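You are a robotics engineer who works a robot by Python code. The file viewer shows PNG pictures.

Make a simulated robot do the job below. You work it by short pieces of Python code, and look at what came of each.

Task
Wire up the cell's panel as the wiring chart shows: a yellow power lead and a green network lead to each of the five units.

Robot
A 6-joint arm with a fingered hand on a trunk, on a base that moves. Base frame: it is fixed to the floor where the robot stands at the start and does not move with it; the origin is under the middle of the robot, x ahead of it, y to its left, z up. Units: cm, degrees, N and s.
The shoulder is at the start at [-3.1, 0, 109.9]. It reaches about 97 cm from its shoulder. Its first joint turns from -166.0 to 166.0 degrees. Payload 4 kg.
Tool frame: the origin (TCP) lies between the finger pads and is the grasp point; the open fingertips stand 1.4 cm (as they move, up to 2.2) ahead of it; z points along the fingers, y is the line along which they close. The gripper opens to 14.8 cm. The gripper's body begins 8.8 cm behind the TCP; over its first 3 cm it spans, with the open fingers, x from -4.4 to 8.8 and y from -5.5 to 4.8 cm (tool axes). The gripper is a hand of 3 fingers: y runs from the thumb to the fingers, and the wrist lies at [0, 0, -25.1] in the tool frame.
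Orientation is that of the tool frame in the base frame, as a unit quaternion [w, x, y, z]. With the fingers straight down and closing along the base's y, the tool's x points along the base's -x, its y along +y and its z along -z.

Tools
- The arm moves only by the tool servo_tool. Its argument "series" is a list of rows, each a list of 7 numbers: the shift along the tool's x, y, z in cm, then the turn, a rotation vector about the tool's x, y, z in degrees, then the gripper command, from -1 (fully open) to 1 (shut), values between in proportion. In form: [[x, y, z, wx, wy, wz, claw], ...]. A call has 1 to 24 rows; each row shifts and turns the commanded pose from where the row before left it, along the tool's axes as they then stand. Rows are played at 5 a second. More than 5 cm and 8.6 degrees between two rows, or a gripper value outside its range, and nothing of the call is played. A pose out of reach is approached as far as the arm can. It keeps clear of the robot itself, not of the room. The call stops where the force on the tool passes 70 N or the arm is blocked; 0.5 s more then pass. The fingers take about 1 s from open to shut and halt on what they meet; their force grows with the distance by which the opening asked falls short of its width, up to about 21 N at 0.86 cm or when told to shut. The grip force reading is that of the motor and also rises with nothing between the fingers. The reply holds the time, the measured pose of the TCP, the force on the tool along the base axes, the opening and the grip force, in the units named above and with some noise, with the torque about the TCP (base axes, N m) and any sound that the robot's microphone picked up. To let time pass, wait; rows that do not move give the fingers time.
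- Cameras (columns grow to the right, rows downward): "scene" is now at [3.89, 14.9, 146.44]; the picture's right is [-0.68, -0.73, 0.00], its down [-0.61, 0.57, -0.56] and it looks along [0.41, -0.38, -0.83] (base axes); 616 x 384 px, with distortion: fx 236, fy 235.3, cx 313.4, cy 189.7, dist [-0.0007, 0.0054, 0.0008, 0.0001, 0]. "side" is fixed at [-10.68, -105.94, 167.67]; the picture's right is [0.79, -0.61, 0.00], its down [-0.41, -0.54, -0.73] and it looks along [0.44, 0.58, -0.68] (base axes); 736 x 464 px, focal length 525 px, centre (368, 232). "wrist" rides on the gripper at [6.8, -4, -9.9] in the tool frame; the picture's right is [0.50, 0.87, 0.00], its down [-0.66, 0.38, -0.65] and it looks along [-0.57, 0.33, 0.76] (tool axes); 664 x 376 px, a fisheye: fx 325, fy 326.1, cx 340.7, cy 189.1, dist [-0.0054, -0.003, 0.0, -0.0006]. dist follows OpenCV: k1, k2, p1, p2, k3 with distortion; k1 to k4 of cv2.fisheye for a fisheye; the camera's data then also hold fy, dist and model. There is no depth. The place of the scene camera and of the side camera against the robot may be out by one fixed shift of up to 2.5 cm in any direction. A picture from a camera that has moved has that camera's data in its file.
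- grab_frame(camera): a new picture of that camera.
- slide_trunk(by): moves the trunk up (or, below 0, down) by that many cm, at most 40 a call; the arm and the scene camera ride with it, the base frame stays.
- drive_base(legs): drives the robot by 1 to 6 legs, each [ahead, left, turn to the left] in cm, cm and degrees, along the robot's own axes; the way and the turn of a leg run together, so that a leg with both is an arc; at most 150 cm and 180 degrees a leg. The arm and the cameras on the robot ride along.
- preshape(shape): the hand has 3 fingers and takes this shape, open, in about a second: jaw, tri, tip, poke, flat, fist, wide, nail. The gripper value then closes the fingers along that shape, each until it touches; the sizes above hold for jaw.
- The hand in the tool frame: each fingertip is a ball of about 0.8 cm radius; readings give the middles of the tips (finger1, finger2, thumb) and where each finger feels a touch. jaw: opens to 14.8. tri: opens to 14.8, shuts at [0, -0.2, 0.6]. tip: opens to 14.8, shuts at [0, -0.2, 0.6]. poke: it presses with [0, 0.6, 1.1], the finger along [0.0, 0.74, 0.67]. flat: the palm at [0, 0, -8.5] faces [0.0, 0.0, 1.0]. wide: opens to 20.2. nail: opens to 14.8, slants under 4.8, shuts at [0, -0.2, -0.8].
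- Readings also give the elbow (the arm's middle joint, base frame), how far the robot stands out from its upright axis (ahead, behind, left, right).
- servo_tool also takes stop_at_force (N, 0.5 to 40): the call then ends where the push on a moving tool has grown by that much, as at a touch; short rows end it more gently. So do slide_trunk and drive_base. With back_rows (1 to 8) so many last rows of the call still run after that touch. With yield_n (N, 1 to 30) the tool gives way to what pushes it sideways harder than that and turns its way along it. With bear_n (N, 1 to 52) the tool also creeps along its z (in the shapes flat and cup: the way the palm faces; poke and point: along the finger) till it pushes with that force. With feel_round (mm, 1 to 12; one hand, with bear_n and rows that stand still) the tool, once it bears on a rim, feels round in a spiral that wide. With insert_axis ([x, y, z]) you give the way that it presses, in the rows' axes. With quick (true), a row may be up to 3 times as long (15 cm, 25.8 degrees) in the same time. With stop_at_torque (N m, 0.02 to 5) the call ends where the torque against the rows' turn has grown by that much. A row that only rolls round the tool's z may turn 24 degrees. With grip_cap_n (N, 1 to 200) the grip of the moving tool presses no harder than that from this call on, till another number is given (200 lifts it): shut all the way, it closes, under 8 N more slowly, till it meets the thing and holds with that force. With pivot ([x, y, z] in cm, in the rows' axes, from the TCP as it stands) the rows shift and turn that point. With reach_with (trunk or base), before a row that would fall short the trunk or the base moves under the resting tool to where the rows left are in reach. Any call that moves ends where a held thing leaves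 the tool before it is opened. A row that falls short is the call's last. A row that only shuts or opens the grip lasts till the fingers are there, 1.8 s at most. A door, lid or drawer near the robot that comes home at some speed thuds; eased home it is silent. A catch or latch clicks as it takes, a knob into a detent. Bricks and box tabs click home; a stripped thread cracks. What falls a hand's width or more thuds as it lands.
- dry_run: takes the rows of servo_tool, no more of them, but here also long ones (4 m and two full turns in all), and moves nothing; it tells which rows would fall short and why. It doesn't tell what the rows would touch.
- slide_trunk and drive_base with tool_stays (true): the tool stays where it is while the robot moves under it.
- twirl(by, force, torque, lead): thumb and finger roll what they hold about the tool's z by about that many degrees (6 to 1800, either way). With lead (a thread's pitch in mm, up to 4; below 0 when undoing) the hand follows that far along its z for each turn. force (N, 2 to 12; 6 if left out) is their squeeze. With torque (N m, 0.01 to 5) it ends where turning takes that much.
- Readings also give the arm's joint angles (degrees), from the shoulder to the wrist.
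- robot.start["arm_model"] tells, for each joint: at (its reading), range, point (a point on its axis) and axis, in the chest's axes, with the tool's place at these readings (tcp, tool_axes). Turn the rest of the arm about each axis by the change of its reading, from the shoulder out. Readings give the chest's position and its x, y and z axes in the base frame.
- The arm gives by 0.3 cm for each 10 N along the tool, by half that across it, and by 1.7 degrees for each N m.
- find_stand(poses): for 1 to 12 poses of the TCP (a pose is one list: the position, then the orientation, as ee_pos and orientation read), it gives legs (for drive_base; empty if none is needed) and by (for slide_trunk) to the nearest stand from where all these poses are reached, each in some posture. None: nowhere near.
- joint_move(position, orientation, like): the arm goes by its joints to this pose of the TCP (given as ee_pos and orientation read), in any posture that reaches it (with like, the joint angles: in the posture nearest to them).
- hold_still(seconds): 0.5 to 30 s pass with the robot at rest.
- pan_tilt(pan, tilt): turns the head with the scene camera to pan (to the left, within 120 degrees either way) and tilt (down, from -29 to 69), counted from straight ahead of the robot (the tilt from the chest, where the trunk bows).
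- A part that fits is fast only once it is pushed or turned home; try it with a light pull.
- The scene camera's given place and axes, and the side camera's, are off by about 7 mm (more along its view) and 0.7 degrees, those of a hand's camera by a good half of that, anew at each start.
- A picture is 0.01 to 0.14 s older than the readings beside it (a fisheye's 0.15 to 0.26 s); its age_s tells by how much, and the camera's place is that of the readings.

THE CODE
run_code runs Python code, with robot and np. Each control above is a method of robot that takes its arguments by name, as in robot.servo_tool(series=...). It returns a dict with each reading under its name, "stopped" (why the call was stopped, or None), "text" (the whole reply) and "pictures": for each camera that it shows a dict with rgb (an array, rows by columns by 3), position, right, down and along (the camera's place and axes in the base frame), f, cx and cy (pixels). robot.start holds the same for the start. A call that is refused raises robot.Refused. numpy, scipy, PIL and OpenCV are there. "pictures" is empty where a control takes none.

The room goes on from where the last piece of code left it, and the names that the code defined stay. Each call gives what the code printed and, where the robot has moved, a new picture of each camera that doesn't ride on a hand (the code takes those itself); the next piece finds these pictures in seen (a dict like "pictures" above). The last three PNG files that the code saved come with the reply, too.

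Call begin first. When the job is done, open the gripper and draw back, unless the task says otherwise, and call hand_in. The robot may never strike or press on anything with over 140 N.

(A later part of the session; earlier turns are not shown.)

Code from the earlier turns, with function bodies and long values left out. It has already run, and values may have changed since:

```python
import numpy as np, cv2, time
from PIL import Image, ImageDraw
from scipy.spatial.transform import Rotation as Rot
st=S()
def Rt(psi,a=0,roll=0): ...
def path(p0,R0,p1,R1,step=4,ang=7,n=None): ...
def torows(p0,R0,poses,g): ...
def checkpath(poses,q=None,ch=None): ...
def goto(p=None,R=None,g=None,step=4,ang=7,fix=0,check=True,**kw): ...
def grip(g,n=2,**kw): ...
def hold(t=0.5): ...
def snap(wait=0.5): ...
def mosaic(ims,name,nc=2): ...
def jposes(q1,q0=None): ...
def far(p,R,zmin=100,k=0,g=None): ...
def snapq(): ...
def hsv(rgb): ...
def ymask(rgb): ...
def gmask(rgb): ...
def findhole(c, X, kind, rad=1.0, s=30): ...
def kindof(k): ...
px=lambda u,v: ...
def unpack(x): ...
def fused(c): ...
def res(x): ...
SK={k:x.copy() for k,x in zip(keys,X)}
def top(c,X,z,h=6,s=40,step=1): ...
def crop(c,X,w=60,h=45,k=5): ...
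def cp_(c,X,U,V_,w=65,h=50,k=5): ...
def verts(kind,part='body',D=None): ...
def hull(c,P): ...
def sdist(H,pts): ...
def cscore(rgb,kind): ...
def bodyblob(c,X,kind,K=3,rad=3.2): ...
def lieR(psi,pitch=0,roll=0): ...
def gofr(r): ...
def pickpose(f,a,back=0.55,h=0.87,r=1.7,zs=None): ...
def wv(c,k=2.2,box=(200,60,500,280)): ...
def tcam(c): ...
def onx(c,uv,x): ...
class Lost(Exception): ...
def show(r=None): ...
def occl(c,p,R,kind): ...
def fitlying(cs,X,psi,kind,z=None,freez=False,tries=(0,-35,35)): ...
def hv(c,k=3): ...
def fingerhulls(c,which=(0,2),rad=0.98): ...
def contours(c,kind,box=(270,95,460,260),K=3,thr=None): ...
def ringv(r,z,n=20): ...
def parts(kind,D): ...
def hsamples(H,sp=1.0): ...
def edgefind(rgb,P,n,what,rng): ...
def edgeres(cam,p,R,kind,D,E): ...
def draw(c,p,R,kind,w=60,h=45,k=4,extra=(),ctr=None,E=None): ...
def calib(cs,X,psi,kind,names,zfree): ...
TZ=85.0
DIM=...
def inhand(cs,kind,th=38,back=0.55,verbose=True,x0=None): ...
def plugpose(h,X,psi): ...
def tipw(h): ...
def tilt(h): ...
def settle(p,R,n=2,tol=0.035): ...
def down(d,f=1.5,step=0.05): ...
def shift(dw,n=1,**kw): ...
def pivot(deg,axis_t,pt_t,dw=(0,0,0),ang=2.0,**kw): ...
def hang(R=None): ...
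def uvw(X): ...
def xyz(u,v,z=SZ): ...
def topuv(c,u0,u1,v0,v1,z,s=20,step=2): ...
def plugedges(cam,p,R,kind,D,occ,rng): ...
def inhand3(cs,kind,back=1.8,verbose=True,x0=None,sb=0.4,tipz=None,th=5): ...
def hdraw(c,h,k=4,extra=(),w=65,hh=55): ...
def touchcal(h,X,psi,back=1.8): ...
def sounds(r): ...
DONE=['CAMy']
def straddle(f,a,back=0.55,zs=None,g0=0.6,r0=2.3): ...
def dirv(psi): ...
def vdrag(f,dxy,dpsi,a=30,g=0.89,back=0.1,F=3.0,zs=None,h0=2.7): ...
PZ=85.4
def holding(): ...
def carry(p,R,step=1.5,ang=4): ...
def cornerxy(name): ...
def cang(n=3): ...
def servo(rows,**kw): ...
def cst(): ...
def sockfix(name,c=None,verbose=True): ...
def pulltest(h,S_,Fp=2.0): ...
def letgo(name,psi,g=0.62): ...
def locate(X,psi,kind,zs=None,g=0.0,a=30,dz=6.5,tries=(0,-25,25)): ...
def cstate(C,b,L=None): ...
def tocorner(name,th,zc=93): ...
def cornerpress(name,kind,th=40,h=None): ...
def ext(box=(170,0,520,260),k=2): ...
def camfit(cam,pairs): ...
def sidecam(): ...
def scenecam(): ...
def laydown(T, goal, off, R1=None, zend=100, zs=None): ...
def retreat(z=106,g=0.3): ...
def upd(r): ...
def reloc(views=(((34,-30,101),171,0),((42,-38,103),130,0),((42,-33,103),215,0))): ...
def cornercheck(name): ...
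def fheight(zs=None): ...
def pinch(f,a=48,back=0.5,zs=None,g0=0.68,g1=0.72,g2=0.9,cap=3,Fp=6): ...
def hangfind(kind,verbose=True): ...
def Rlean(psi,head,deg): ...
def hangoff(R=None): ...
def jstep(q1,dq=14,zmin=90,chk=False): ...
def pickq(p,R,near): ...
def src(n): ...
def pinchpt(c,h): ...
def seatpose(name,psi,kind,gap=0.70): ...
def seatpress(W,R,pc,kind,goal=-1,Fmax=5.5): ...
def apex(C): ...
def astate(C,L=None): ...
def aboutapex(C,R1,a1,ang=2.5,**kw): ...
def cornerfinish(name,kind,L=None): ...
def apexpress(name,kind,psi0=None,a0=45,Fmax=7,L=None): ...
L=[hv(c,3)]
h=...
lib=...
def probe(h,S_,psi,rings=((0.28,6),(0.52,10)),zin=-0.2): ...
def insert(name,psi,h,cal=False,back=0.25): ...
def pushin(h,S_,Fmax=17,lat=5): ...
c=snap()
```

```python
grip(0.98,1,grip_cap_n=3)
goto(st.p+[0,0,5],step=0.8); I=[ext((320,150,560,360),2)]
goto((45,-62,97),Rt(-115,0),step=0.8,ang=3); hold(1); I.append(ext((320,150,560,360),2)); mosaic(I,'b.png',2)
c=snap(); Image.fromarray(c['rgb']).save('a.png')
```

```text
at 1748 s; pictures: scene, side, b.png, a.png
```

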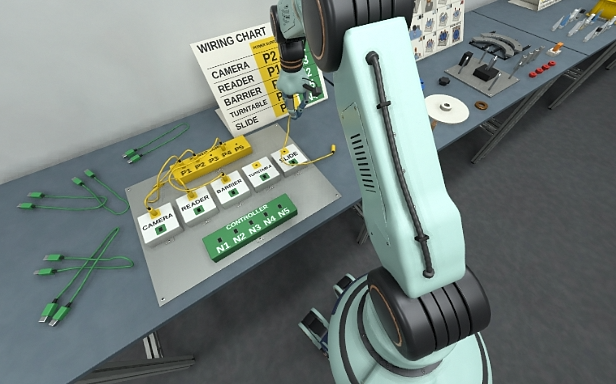

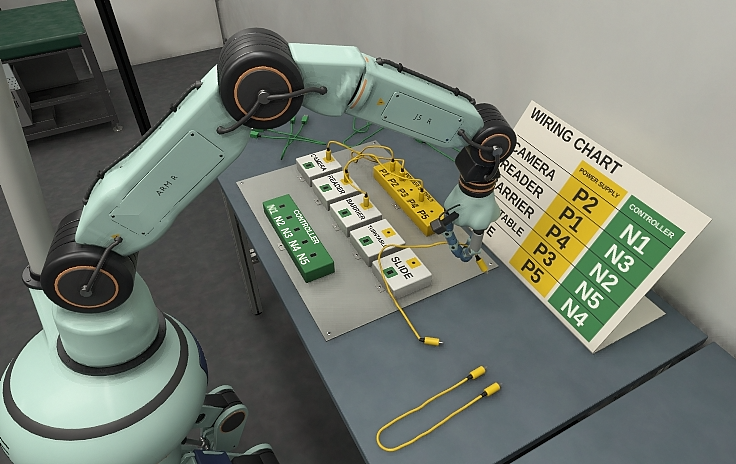

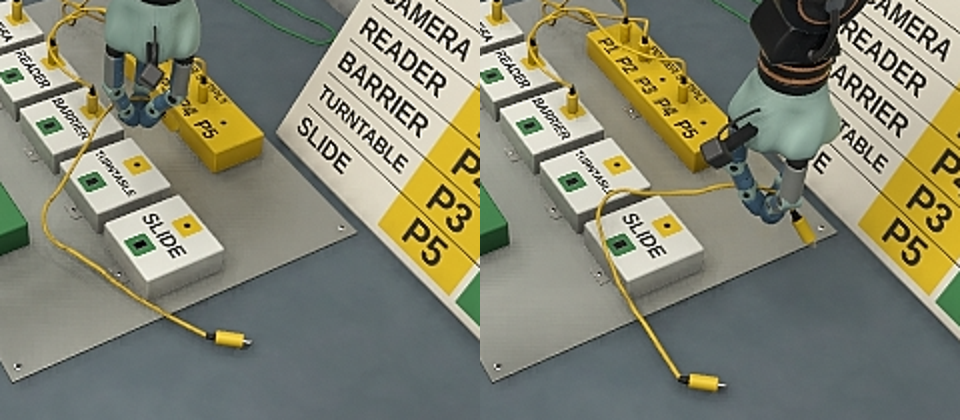

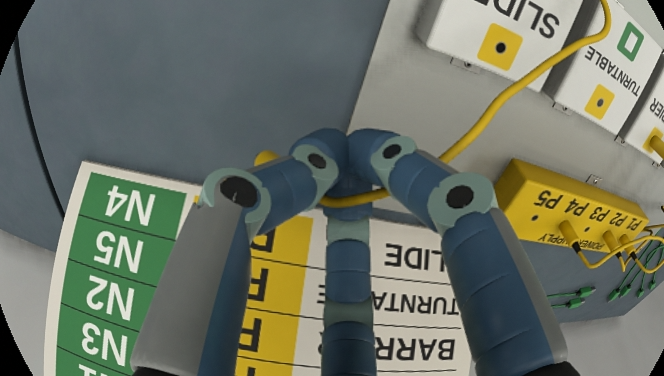

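```python
goto((44.5,-65,91),step=0.8); goto((44,-64.5,87.2),step=0.6,stop_at_force=3); hold(); grip(0.6,4); hold(); grip(0.3,3); goto(st.p+[0,0,6],step=1)
goto((40,-67,98),Rt(-90,25),g=-0.6); c=snap()
mosaic([top(c,(40,-66),TZ+0.5,14,30,2)],'a.png',1); Image.fromarray(np.asarray(ext((320,180,560,400),3))).save('b.png')
```

```text
at 1762 s; pictures: scene, side, a.png, b.png
```

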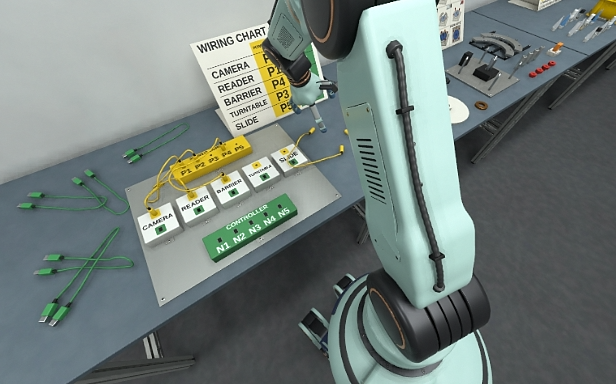

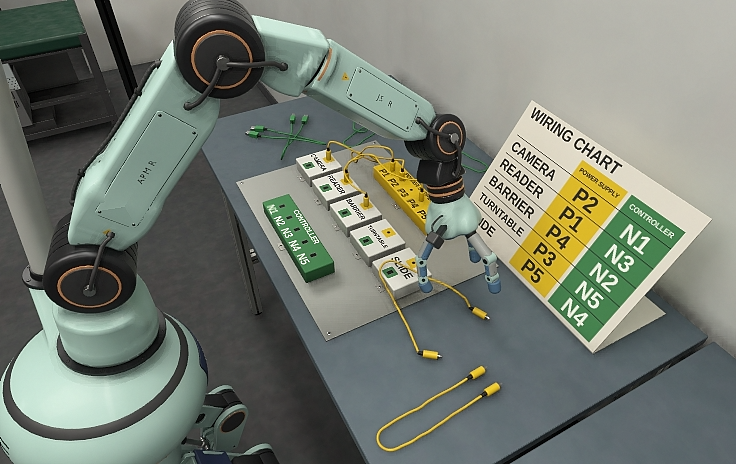

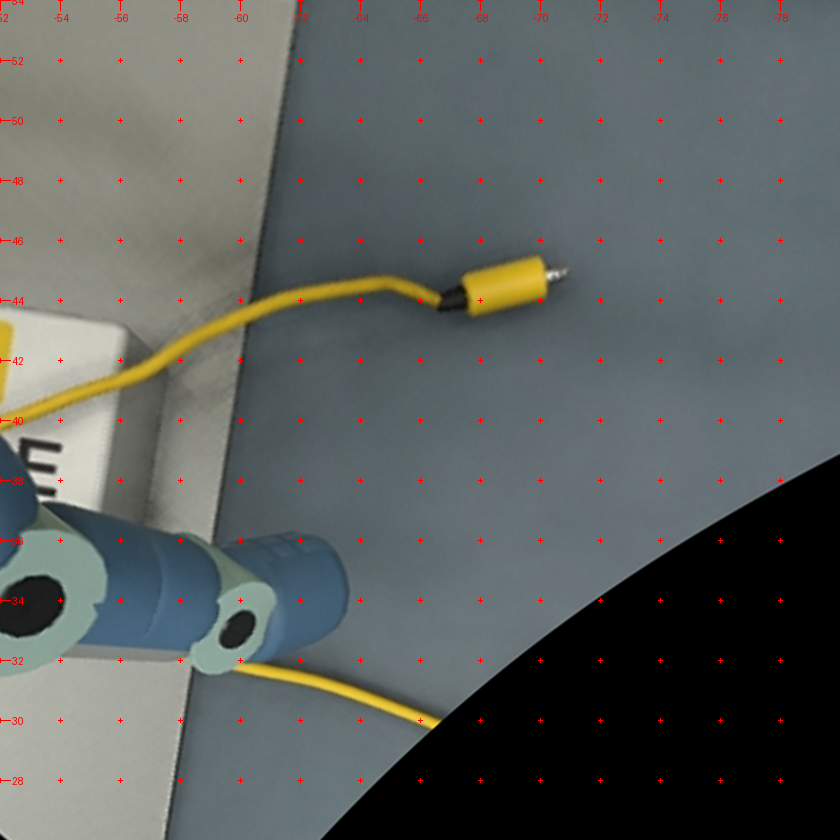

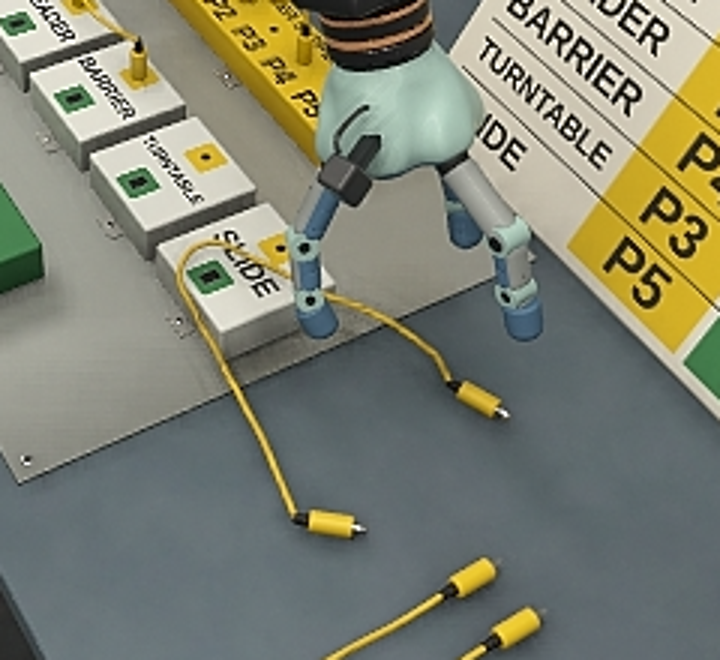

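```python
lib=r'''
def balance(n=3):
    T=np.mean([hold()['fingertips'] for _ in range(n)],0); return 2*T.mean(0)[:2],np.linalg.norm(T[:,:2],axis=1)
def apexpress(name,kind,psi0=None,a0=40,Fmax=7,L=None):
    C,psi=cornerxy(name); psi0=psi if psi0 is None else psi0; dp=((psi0-psi+180)%360-180); L=[] if L is None else L
    ye=0.63 if kind=='y' else 0.45
    try:
        R=Rt(psi+dp,a0); carry(C-R@np.array([0,2.9,2.3]),R,0.8,3)
        c=snap(); h=inhand(c,kind,40); L.append(hdraw(c,h,2,[C],85,75))
        R=Rt(psi+dp*0.5,a0-3); goto(C-R@np.array([0,2.1,1.25]),R,step=0.4,ang=2.5); settle(C-R@np.array([0,2.1,1.25]),R,1,0.06)
        for i,(a,y,z) in enumerate(((0.85,1.5,0.8),(0.7,1.15,0.55),(0.5,0.9,0.4),(0.28,0.75,0.35),(0,ye,0.35))):
            aboutapex(C,Rt(psi,a*min(a0,44)),(0,y,z)); c,F=astate(C,L if i in(0,2,3) else None)
            if not holding(): raise Lost('lost at apex')
            if np.linalg.norm(F)>Fmax: raise Exception('force at apex')
    except Exception:
        mosaic(L,'a.png',4); raise
    return cornerfinish(name,kind,L)
def cornerfinish(name,kind,L=None):
    C,psi=cornerxy(name); b=dirv(psi); L=[] if L is None else L
    try:
        c,o,sd,Fb=cstate(C,b,L)
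        mt=(c['tips'][0]+c['tips'][1])/2; dz=(st.p+st.R@mt)[2]-PZ-(DIM[kind]['L']/2+DIM[kind]['pl']+0.25)
        shift(b*0.08)
        if dz>0: shift([0,0,-dz-0.06],max(4,int(dz/0.12)),stop_at_force=6); cstate(C,b,L)
        shift(b*0.25+[0,0,0.2],2); print('balance',balance(1))
        grip(1.0,2,grip_cap_n=8); hold(); grip(1.0,2,grip_cap_n=21); hold()
        shift(b*0.8+[0,0,0.3],3); shift([0,0,5.5],4); c=snap(); show(); print('balance',balance(1)); h=inhand3(c,kind,back=0.3,th=0,x0=np.zeros(6))
        L.append(hdraw(c,h,2,[],85,75))
    finally: mosaic(L,'a.png',4)
    return h
'''
open('lib40.py','w').write(lib); exec(lib)
f,c=locate((44.5,-68.8),-77,'y',g=-0.3,a=34)
c=pinch(f,46,back=0.4); h=inhand(c,'y',46); L=[hdraw(c,h,2,[],85,75)]
carry(st.p+[0,0,4.5],st.R,0.7,3)
try: h=apexpress('SLI_BR','y',-66,L=L)
finally: Image.fromarray(np.asarray(ext((300,150,600,400),3))).save('b.png')
```

```text
plug [ 44.37 -68.79 -75.62] err 0.18 0.44
touch dz -0.03 0 [[1.32, 1.3, 1.45], [-1.34, 1.32, 1.55], None]
pressed 2 height 0.80 [-1.08, 0.18, 4.83] [[1.32, 1.28, 1.46], [-1.29, 1.36, 1.48], None]
closed, height 0.93
p [ 44.35 -68.52  86.73] F [-0.24, -0.21, 0.43] w 2.05 gf 3.4 tips [[1.32, 0.71, 0.48], [-1.32, 0.65, 0.43], [0.02, -1.59, 0.53]] {'touch': [[0.72, 0.91, 0.7], [-0.56, 0.69, 0.53], None]} 
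contact angle 8.102185625895698
p [ 44.29 -68.63  88.15] F [0.03, -0.18, -0.24] w 2.05 gf 3.5 tips [[1.32, 0.71, 0.48], [-1.32, 0.65, 0.43], [0.02, -1.59, 0.53]] {'touch': [[0.65, 0.85, 0.58], [-0.62, 0.59, 0.55], None]} 
inhand tip [-0.11 -1.01  2.67] ang [44.  -2.2  0. ] fing [ 0.   -0.32 -0.53] n [84, 17, 3] err 0.33
inhand tip [ 0.1  -1.29  2.66] ang [40.  0.  0.] fing [ 0.   -0.1  -0.55] n [0, 0, 0] err nan
apex [0.05 1.61 0.84] Ftool [-0.23  0.03 -0.14] [False, False, False] 1.2 tips [0.86 0.46 0.46] [ 0.07 -1.09  0.43]
Traceback (most recent call last):
  File "code141", line 36, in <module>
    try: h=apexpress('SLI_BR','y',-66,L=L)
           ~~~~~~~~~^^^^^^^^^^^^^^^^^^^^^^
Lost: lost at apex
at 1801 s; pictures: scene, side, a.png, b.png
```

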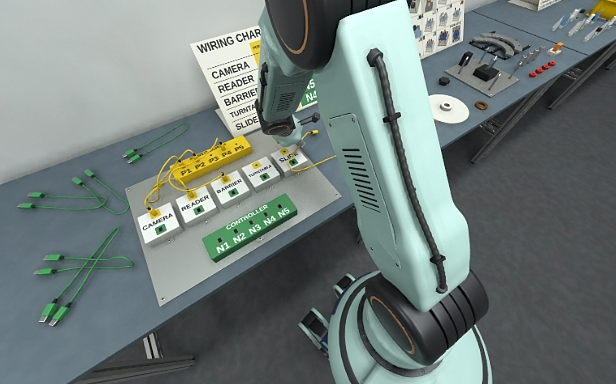

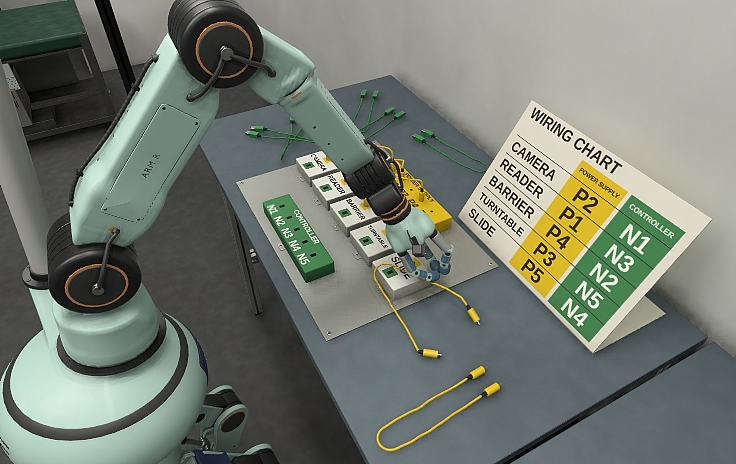

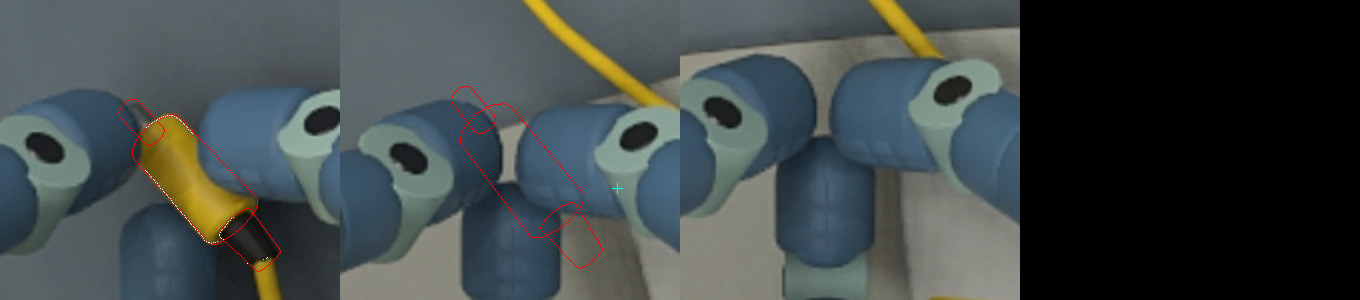

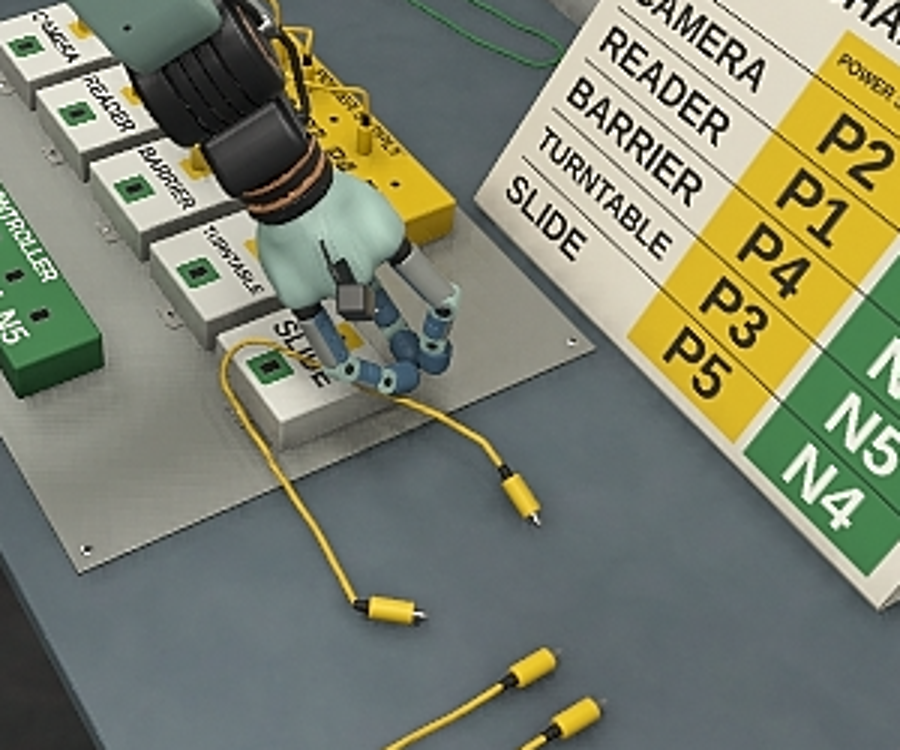

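```python
lib=r'''
def carry(p,R,step=1.5,ang=4,n=12,log=False):
    ps=path(st.p,st.R,np.array(p,float),R,step,ang); m,j,q=checkpath(ps)
    if m<0 or j>35: raise Exception('carry infeasible m=%.1f jump=%.1f'%(m,j))
    rows=torows(st.p,st.R,ps,st.g)
    for i in range(0,len(rows),n):
        r=servo(rows[i:i+n])
        if not r.get('touch') and not hold().get('touch'): show(); raise Lost('nothing felt in the hand')
        if log:
            c=snap(); hh=inhand(c,log,st.th,verbose=False); m_=hh['R'].T@((c['tips'][0]+c['tips'][1])/2-hh['p']); st.th=np.degrees(np.arctan2(-hh['R'][1,2],hh['R'][2,2]))
            print(' at',np.round(st.p,1),'th %.0f yaw %.0f'%(st.th,hh['x'][4]),'off %.2f back %.2f'%(-m_[1],-m_[2]),'w',st.r['grip_width'],'gf',st.r['gripper_force'])
def apexpress(name,kind,psi0=None,a0=40,Fmax=7,L=None,log=False):
    C,psi=cornerxy(name); psi0=psi if psi0 is None else psi0; dp=((psi0-psi+180)%360-180); L=[] if L is None else L
    ye=0.63 if kind=='y' else 0.45
    try:
        R=Rt(psi+dp,a0); carry(C-R@np.array([0,2.9,2.3]),R,0.8,3,5 if log else 12,log)
        c=snap(); L.append(hv(c,2))
        R=Rt(psi+dp,a0*0.93); goto(C-R@np.array([0,2.1,1.25]),R,step=0.4,ang=2.5); settle(C-R@np.array([0,2.1,1.25]),R,1,0.06)
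        for i,(a,k,y,z) in enumerate(((0.85,0.95,1.5,0.8),(0.7,0.65,1.15,0.55),(0.5,0.4,0.9,0.4),(0.28,0.17,0.75,0.35),(0,0,ye,0.35))):
            aboutapex(C,Rt(psi+k*dp,a*min(a0,44)),(0,y,z)); c,F=astate(C,L if i in(0,2,3) else None)
            if not holding(): raise Lost('lost at apex')
            if np.linalg.norm(F)>Fmax: raise Exception('force at apex')
    except Exception:
        mosaic(L+[hv(snap(),2)],'a.png',4); raise
    return cornerfinish(name,kind,L)
'''
open('lib41.py','w').write(lib); exec(lib)
goto(st.p+[0,0,4],g=0.5)
f,c=locate((42.5,-69),-108,'y',g=-0.3,a=34); Image.fromarray(np.asarray(top(c,f['p']+[0,2,0],TZ+0.5,8,40,2))).save('b.png')
c=pinch(f,46,back=0.3); h=inhand(c,'y',46); L=[hdraw(c,h,2,[],85,75)]; st.th=45
carry(st.p+[0,0,4],st.R,0.7,3,2,'y'); mosaic(L+[hv(snap(),2)],'a.png',2)
```

```text
plug [  42.99  -68.79 -104.31] err 0.40 2.29
touch dz 0.08 3 [[1.38, 1.4, 1.54], [-1.46, 1.3, 1.54], None]
pressed 2 height 0.84 [-0.18, 1.26, 5.25] [[1.39, 1.3, 1.4], [-1.46, 1.32, 1.35], None]
closed, height 0.92
p [ 43.11 -68.73  86.68] F [0.06, 0.01, 0.89] w 2.01 gf 3.3 tips [[1.29, 0.6, 0.49], [-1.3, 0.65, 0.4], [-0.05, -1.4, 0.55]] {'touch': [[1.03, 1.05, 0.59], [-0.56, 0.56, 0.59], None]} 
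contact angle 11.711423595352967
p [ 43.01 -68.78  88.17] F [-0.11, -0.07, -0.37] w 1.81 gf 3.1 tips [[1.36, 0.73, 0.37], [-1.29, 0.54, 0.5], [0.0, -1.41, 0.44]] {'touch': [[0.57, 0.72, 0.54], [-0.6, 0.7, 0.63], None]} 
inhand tip [-0.11 -0.57  2.13] ang [45.8 -3.9 -0. ] fing [-0.   -0.37  0.19] n [94, 23, 2] err 0.12
 at [ 43.  -68.8  89.5] th 37 yaw -9 off 0.38 back -0.12 w 1.81 gf 3.5
 at [ 43.1 -68.8  90.9] th 40 yaw -8 off 0.39 back -0.14 w 1.81 gf 2.9
 at [ 43.  -68.8  92.2] th 46 yaw -5 off 0.40 back -0.18 w 1.81 gf 2.9
at 1845 s; pictures: scene, side, b.png, a.png
```

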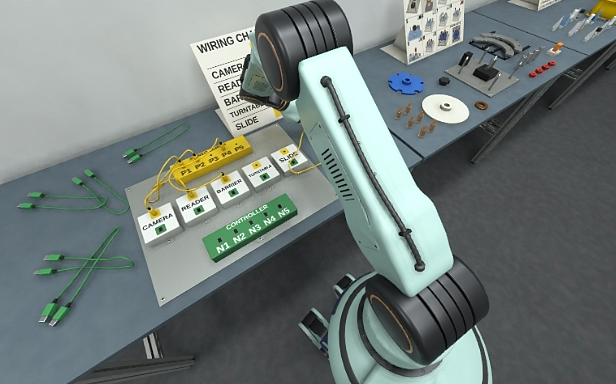

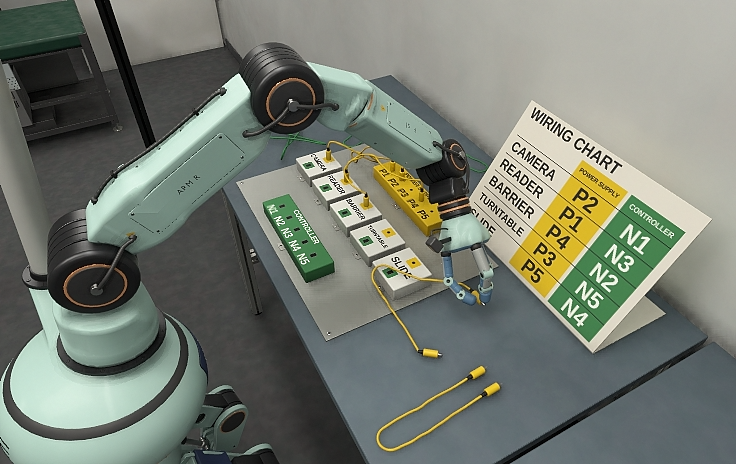

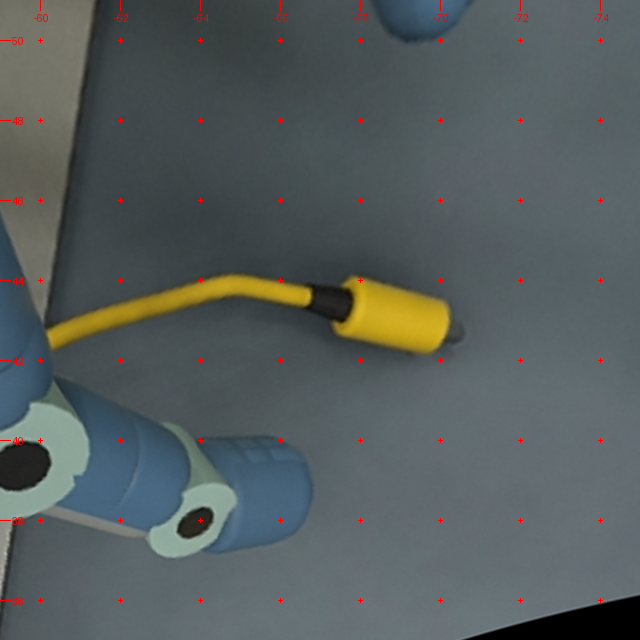

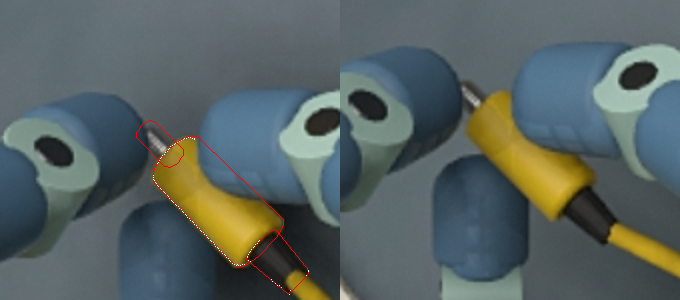

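```python
try: h=apexpress('SLI_BR','y',-88,a0=42,L=L,log='y')
finally: Image.fromarray(np.asarray(ext((300,150,600,400),3))).save('b.png')
```

```text
at [ 42.7 -65.1  92.4] th 40 yaw -8 off 0.38 back -0.14 w 1.81 gf 2.7
 at [ 42.3 -61.4  92.4] th 41 yaw -7 off 0.39 back -0.15 w 1.8 gf 3.2
 at [ 41.9 -58.4  92.4] th 41 yaw -7 off 0.38 back -0.15 w 1.8 gf 2.8
apex [0.03 1.47 0.78] Ftool [-0.17 -0.75 -0.03] [True, True, False] 1.82 tips [1.27 0.57 0.42] [ 0.   -1.41  0.44]
apex [0.01 1.23 0.62] Ftool [ 0.65 -1.14 -0.12] [True, True, False] 1.76 tips [1.28 0.51 0.51] [ 0.   -1.41  0.44]
apex [0.05 0.86 0.36] Ftool [-0.38 -0.05 -0.37] [True, True, False] 1.78 tips [1.35 0.6  0.44] [ 0.   -1.41  0.44]
apex [-0.05  0.69  0.23] Ftool [0.28 0.37 0.24] [True, True, True] 1.7 tips [1.19 0.66 0.45] [ 0.   -1.41  0.44]
apex [-0.09  0.57  0.38] Ftool [-0.27 -0.81 -0.19] [True, True, True] 1.62 tips [1.07 0.62 0.39] [ 0.   -1.41  0.44]
out -0.04 side -0.06 z 3.30 Fb 0.3 Fz 0.1 [True, True, True] 1.57
out 0.10 side -0.12 z 2.50 Fb 0.1 Fz -0.2 [True, True, True] 1.55
balance (array([ 0.09, -0.17]), array([1.38, 1.23, 1.41]))
p [ 42.87 -59.17  94.35] F [-0.09, 0.01, 0.23] w 1.39 gf 21.5 tips [[0.98, 0.41, 0.36], [-1.02, 0.49, 0.36], [-0.05, -1.15, 0.39]] {'touch': [[0.63, 0.31, 0.35], [-0.49, 0.3, 0.47], [-0.04, -0.7, 0.44]]} 
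balance (array([-0.06, -0.17]), array([1.06, 1.13, 1.15]))
inhand3 tip [-0.12 -0.1   2.8 ] ang [5.4 0.1 0. ] fing [ 0.1  -0.21 -0.17] n [38, 79, 0] err 0.41
at 1883 s; pictures: scene, side, a.png, b.png
```

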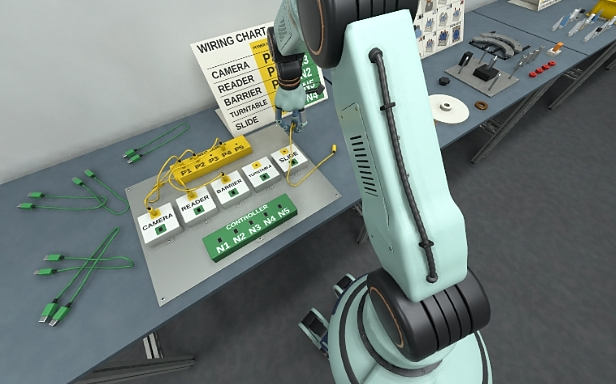

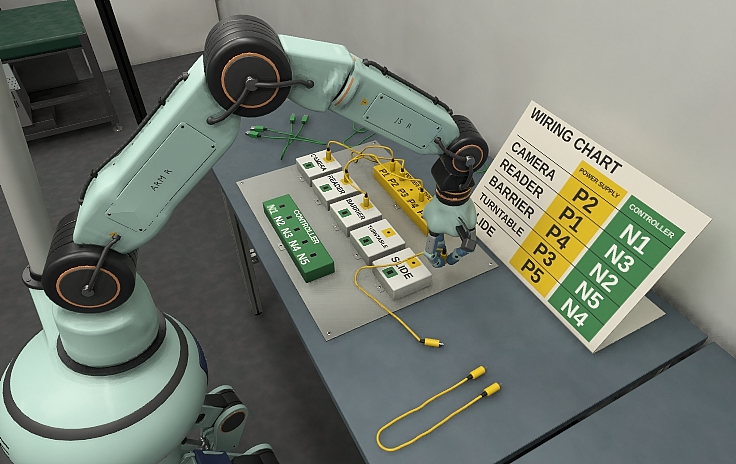

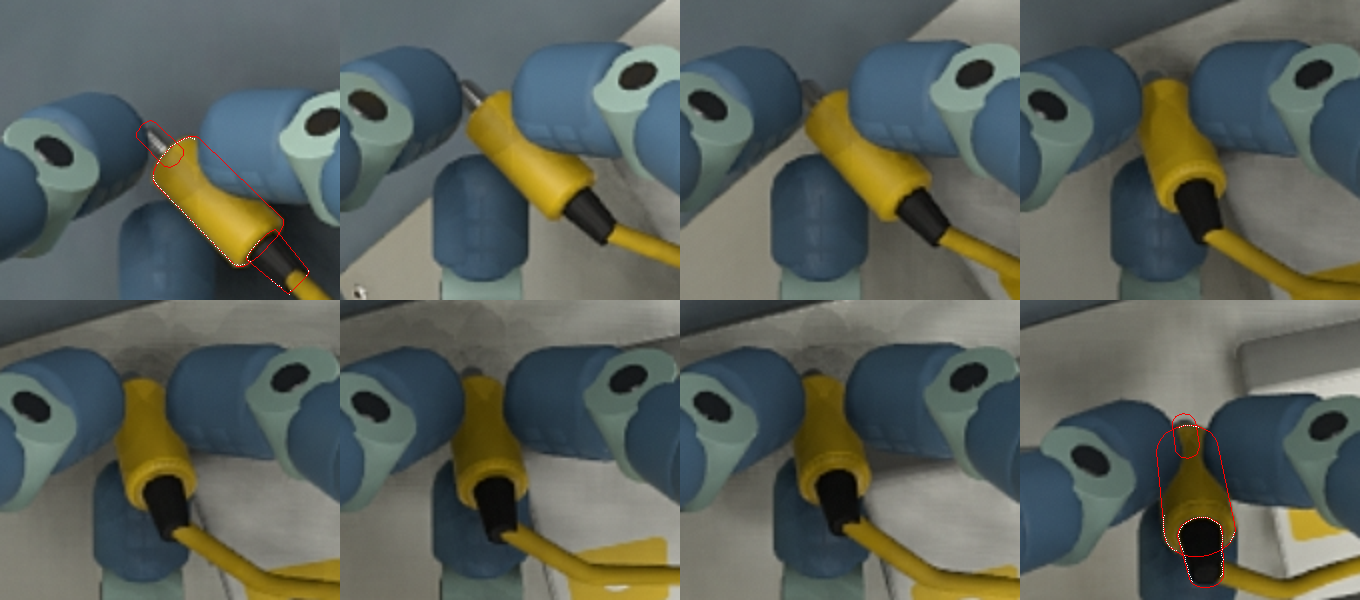

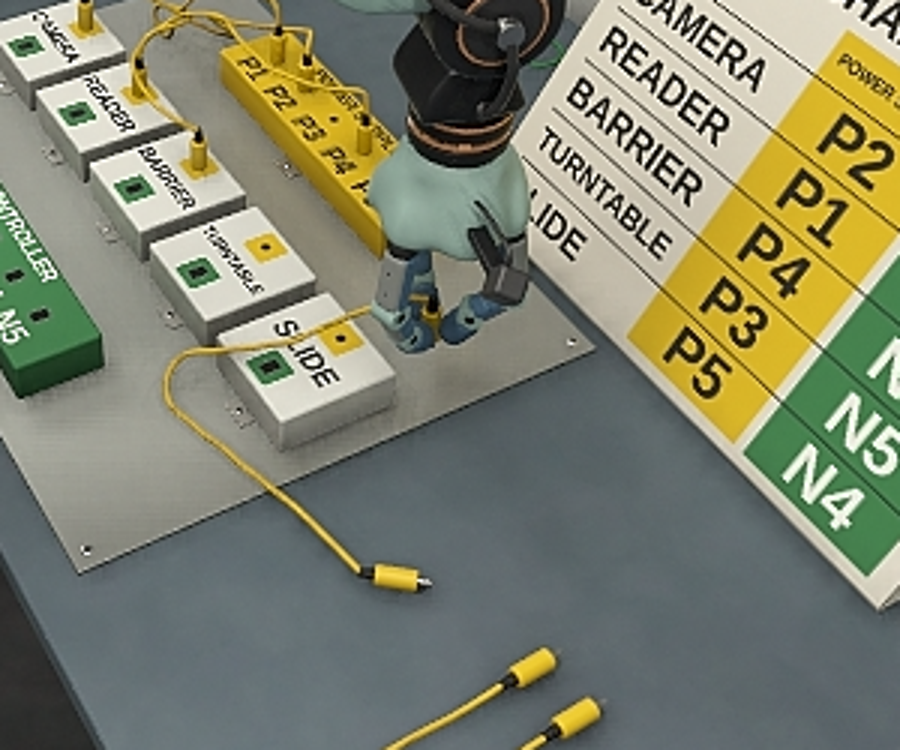

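```python
carry((36,-62,104),Rt(-75,0),1.5,4); carry((30,-62,116),Rt(-110,0),1.5,4); carry((29,-62,127),Rt(-150,0),1.0,4)
carry((30,-62,127),Rt(-210,0),1.0,4); carry((33,-63,126),Rt(-262,0),1.0,4)
carry((43,-68,125),Rlean(98,-30,16),0.8,3); hold(3); print(st.q); off=hangfind('y'); hold(0.5); off=(off+hangfind('y'))/2; print(st.p+off); show()
Image.fromarray(np.asarray(ext((300,0,650,420),2))).save('b.png')
```

```text
[32.2 19.3  0.  57.   5.1 80.3 50.5]
hang [ -0.72   0.52 -40.9 ] [0.09 0.09]
hang [ -0.68   0.54 -40.94] [0.11 0.11]
[ 42.28 -67.4   84.01]
p [ 42.97 -67.94 124.93] F [0.09, 0.0, -0.17] w 1.42 gf 21.4 tips [[1.03, 0.52, 0.4], [-1.02, 0.49, 0.36], [0.01, -1.11, 0.44]] {'touch': [[0.59, 0.29, 0.42], [-0.53, 0.28, 0.39], [-0.05, -0.6, 0.46]]}
at 1905 s; pictures: scene, side, b.png
```

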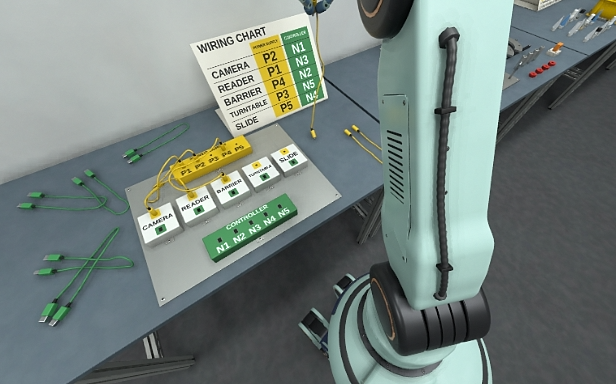

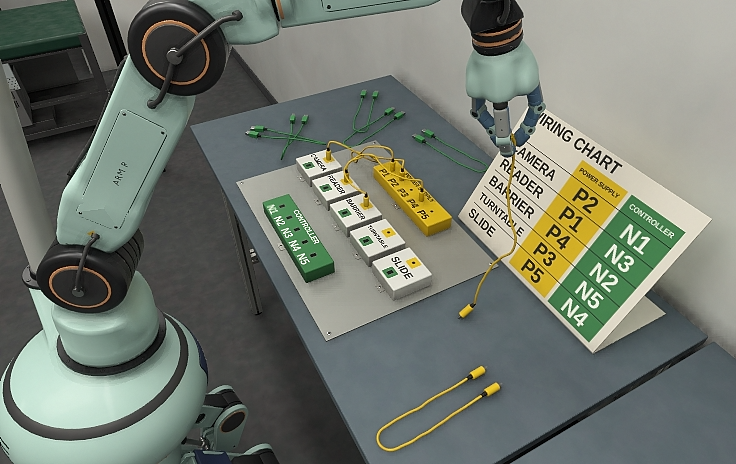

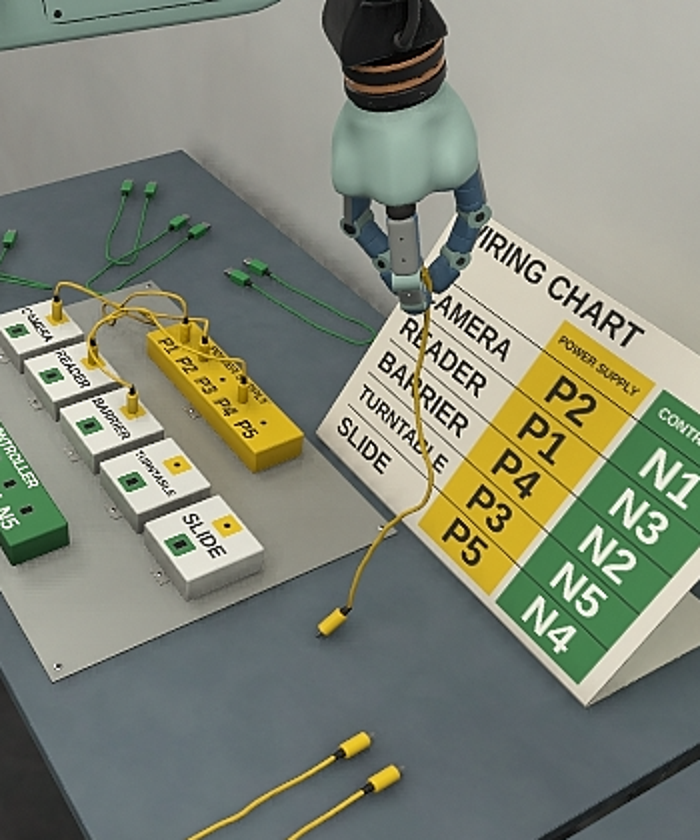

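```python
carry((49,-77.5,125),Rlean(98,-35,27),0.8,3); hold(2); print(st.q); I=[ext((380,130,640,400),2)]
carry((47.5,-70,123.5),Rlean(98,-30,18),0.6,3); I.append(ext((380,130,640,400),2))
carry((45,-57,114),Rlean(98,-30,8),0.8,3); carry((43,-46,99),Rt(98,0),0.9,3); I.append(ext((330,130,590,400),2))
c=snap(); show(); h=inhand3(c,'y',back=0.2,th=0,x0=h['x']); mosaic(I,'b.png',3); mosaic([hdraw(c,h,3,[],85,75)],'a.png',1)
```

```text
[36.4 33.1  0.  37.   5.5 76.1 47.1]
p [ 42.92 -46.07  98.9 ] F [-0.09, -0.03, -0.32] w 1.42 gf 20.6 tips [[1.11, 0.33, 0.45], [-1.02, 0.49, 0.36], [0.01, -1.11, 0.44]] {'touch': [[0.57, 0.31, 0.45], [-0.53, 0.31, 0.41], [0.05, -0.6, 0.4]]} 
inhand3 tip [-0.06 -0.04  2.74] ang [4.1 0.2 0. ] fing [ 0.1  -0.22 -0.07] n [37, 74, 0] err 0.37
at 1926 s; pictures: scene, side, b.png, a.png
```

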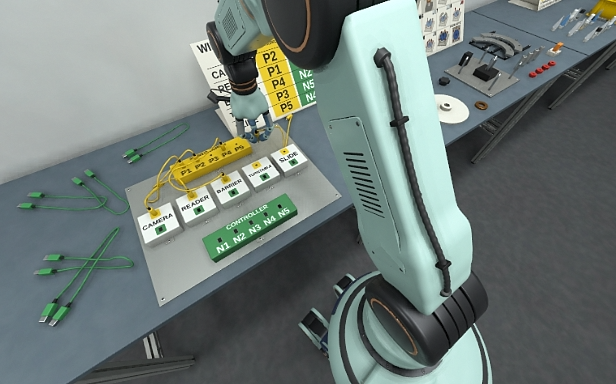

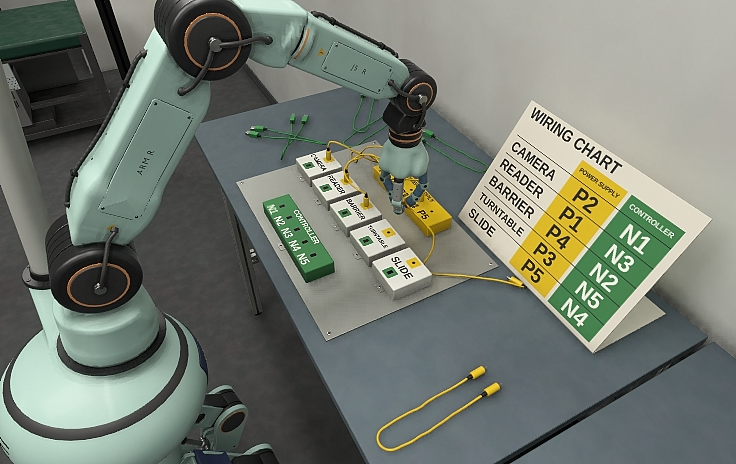

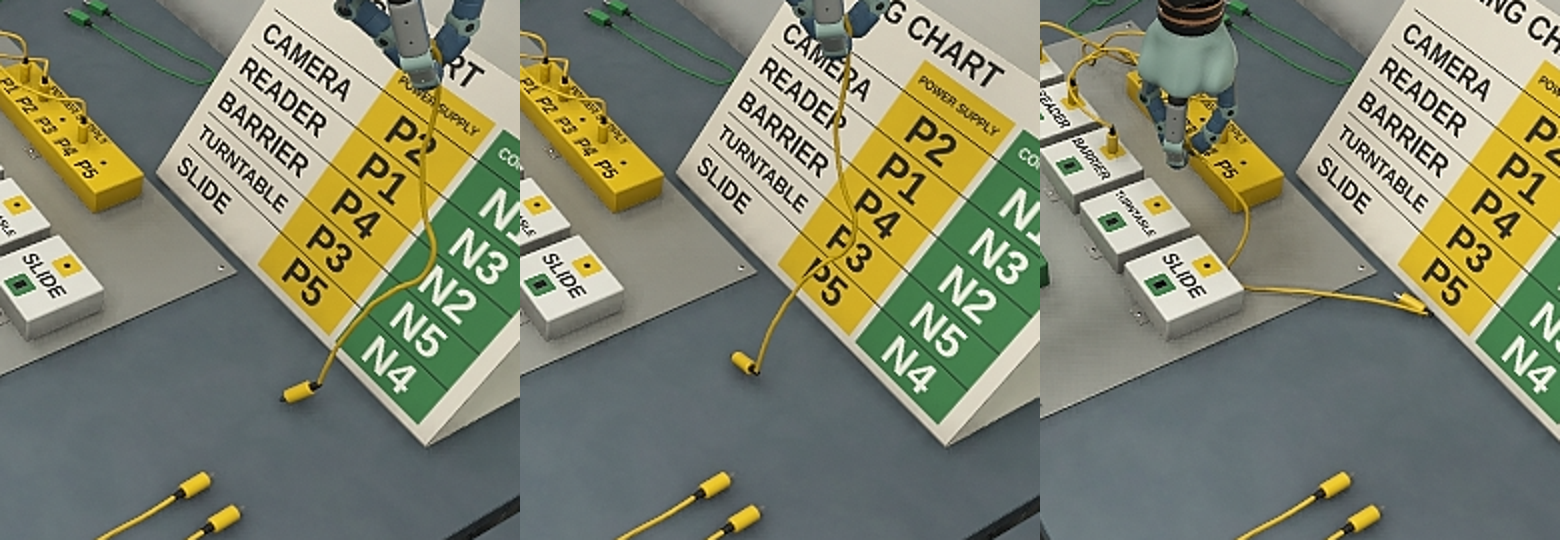

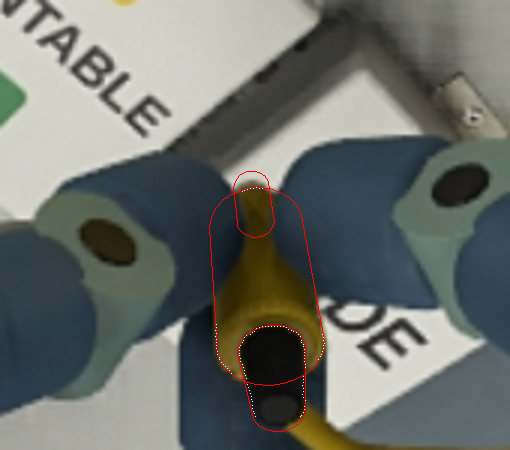

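```python
lib=r'''
def arcdown(T,goal,R1,zend=97,r0=38.0,r1=36.0,n=26,zs=None):
    # hand goes on an arc round the loose plug's boot, which is dragged from T to r1 short of the goal
    zs=(zs or TZ)+0.6; T=np.array([T[0],T[1],zs]); G=np.array([goal[0],goal[1],zend]); d=G-T; d[2]=0; D=np.linalg.norm(d); d/=D
    f1=np.arcsin((zend-zs)/r1); drag=D-r1*np.cos(f1); p0=st.p.copy(); R0=st.R.copy(); w=Rot.from_matrix(R0.T@R1).as_rotvec(); ps=[]
    e0=p0-(T+[0,0,r0])
    for k in range(1,n+1):
        s_=k/n; f_=np.pi/2+(f1-np.pi/2)*s_; r=r0+(r1-r0)*min(1,s_*2)
        ps.append((T+d*(drag*min(1,s_*1.5)+r*np.cos(f_))+[0,0,r*np.sin(f_)]+e0*max(0,1-s_*3),R0@Rot.from_rotvec(w*s_).as_matrix()))
    m,j,q=checkpath(ps); print('drag %.1f'%drag)
    if m<0 or j>35: raise Exception('arcdown infeasible')
    servo(torows(p0,R0,ps,st.g))
'''
open('lib42.py','w').write(lib); exec(lib)
carry((43,-55,116),Rlean(90,-30,8),1.0,3); carry((42,-66,128),Rlean(80,-30,20),0.9,3); hold(2); I=[ext((380,130,640,400),2)]
carry((44,-75,126),Rlean(80,-35,22),0.6,3); hold(3); off=hangfind('y'); print(st.p+off,st.q); I.append(ext((380,130,640,400),2)); mosaic(I,'b.png',2)
```

```text
hang [  0.83  -0.84 -41.88] [0.17 0.17]
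[ 44.68 -75.9   84.23] [37.7 24.   0.  49.6  6.1 77.1 63.8]
at 1945 s; pictures: scene, side, b.png
```

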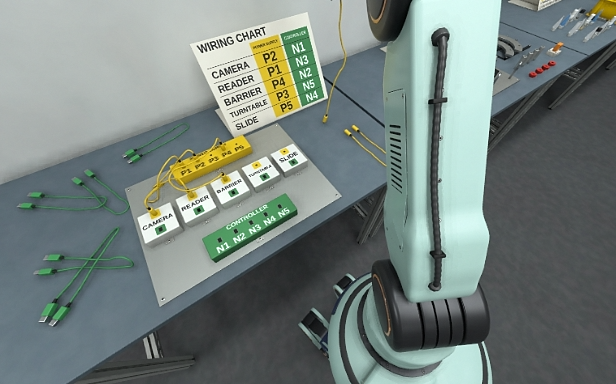

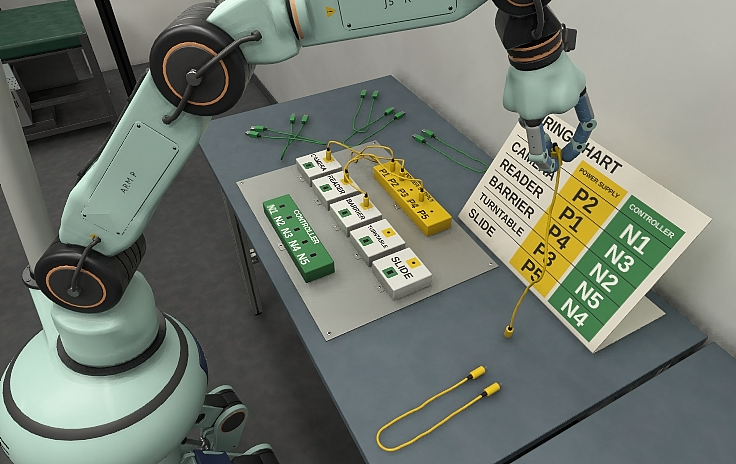

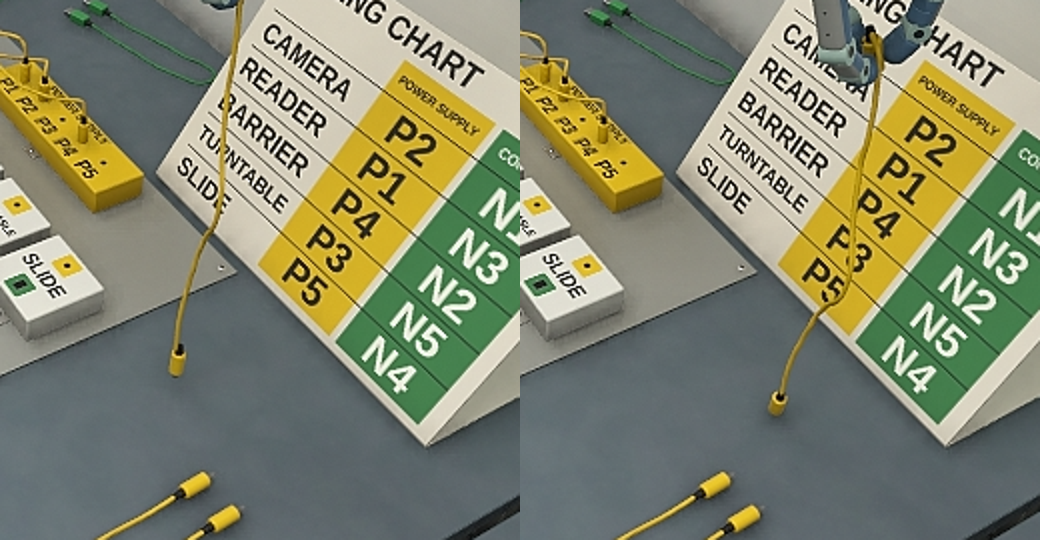

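```python
arcdown((44.7,-76),(54.5,-36),Rt(80,0),zend=101,r0=39,r1=37.5); c=snap(); show(); h=inhand3(c,'y',back=0.2,th=0,x0=h['x'])
Image.fromarray(np.asarray(ext((330,110,590,380),3))).save('b.png'); Image.fromarray(c['rgb']).resize((1328,752)).save('a.png')
```

```text
drag 7.0
p [ 54.24 -36.01 100.84] F [-0.03, 0.14, -0.26] w 1.43 gf 21.0 tips [[1.11, 0.33, 0.45], [-1.02, 0.49, 0.36], [0.01, -1.11, 0.44]] {'touch': [[0.71, 0.27, 0.45], [-0.53, 0.3, 0.41], [-0.03, -0.59, 0.44]]} 
inhand3 tip [ 0.02 -0.07  2.72] ang [4.5 1.2 0. ] fing [ 0.06 -0.21 -0.05] n [38, 75, 0] err 0.42
at 1955 s; pictures: scene, side, b.png, a.png
```

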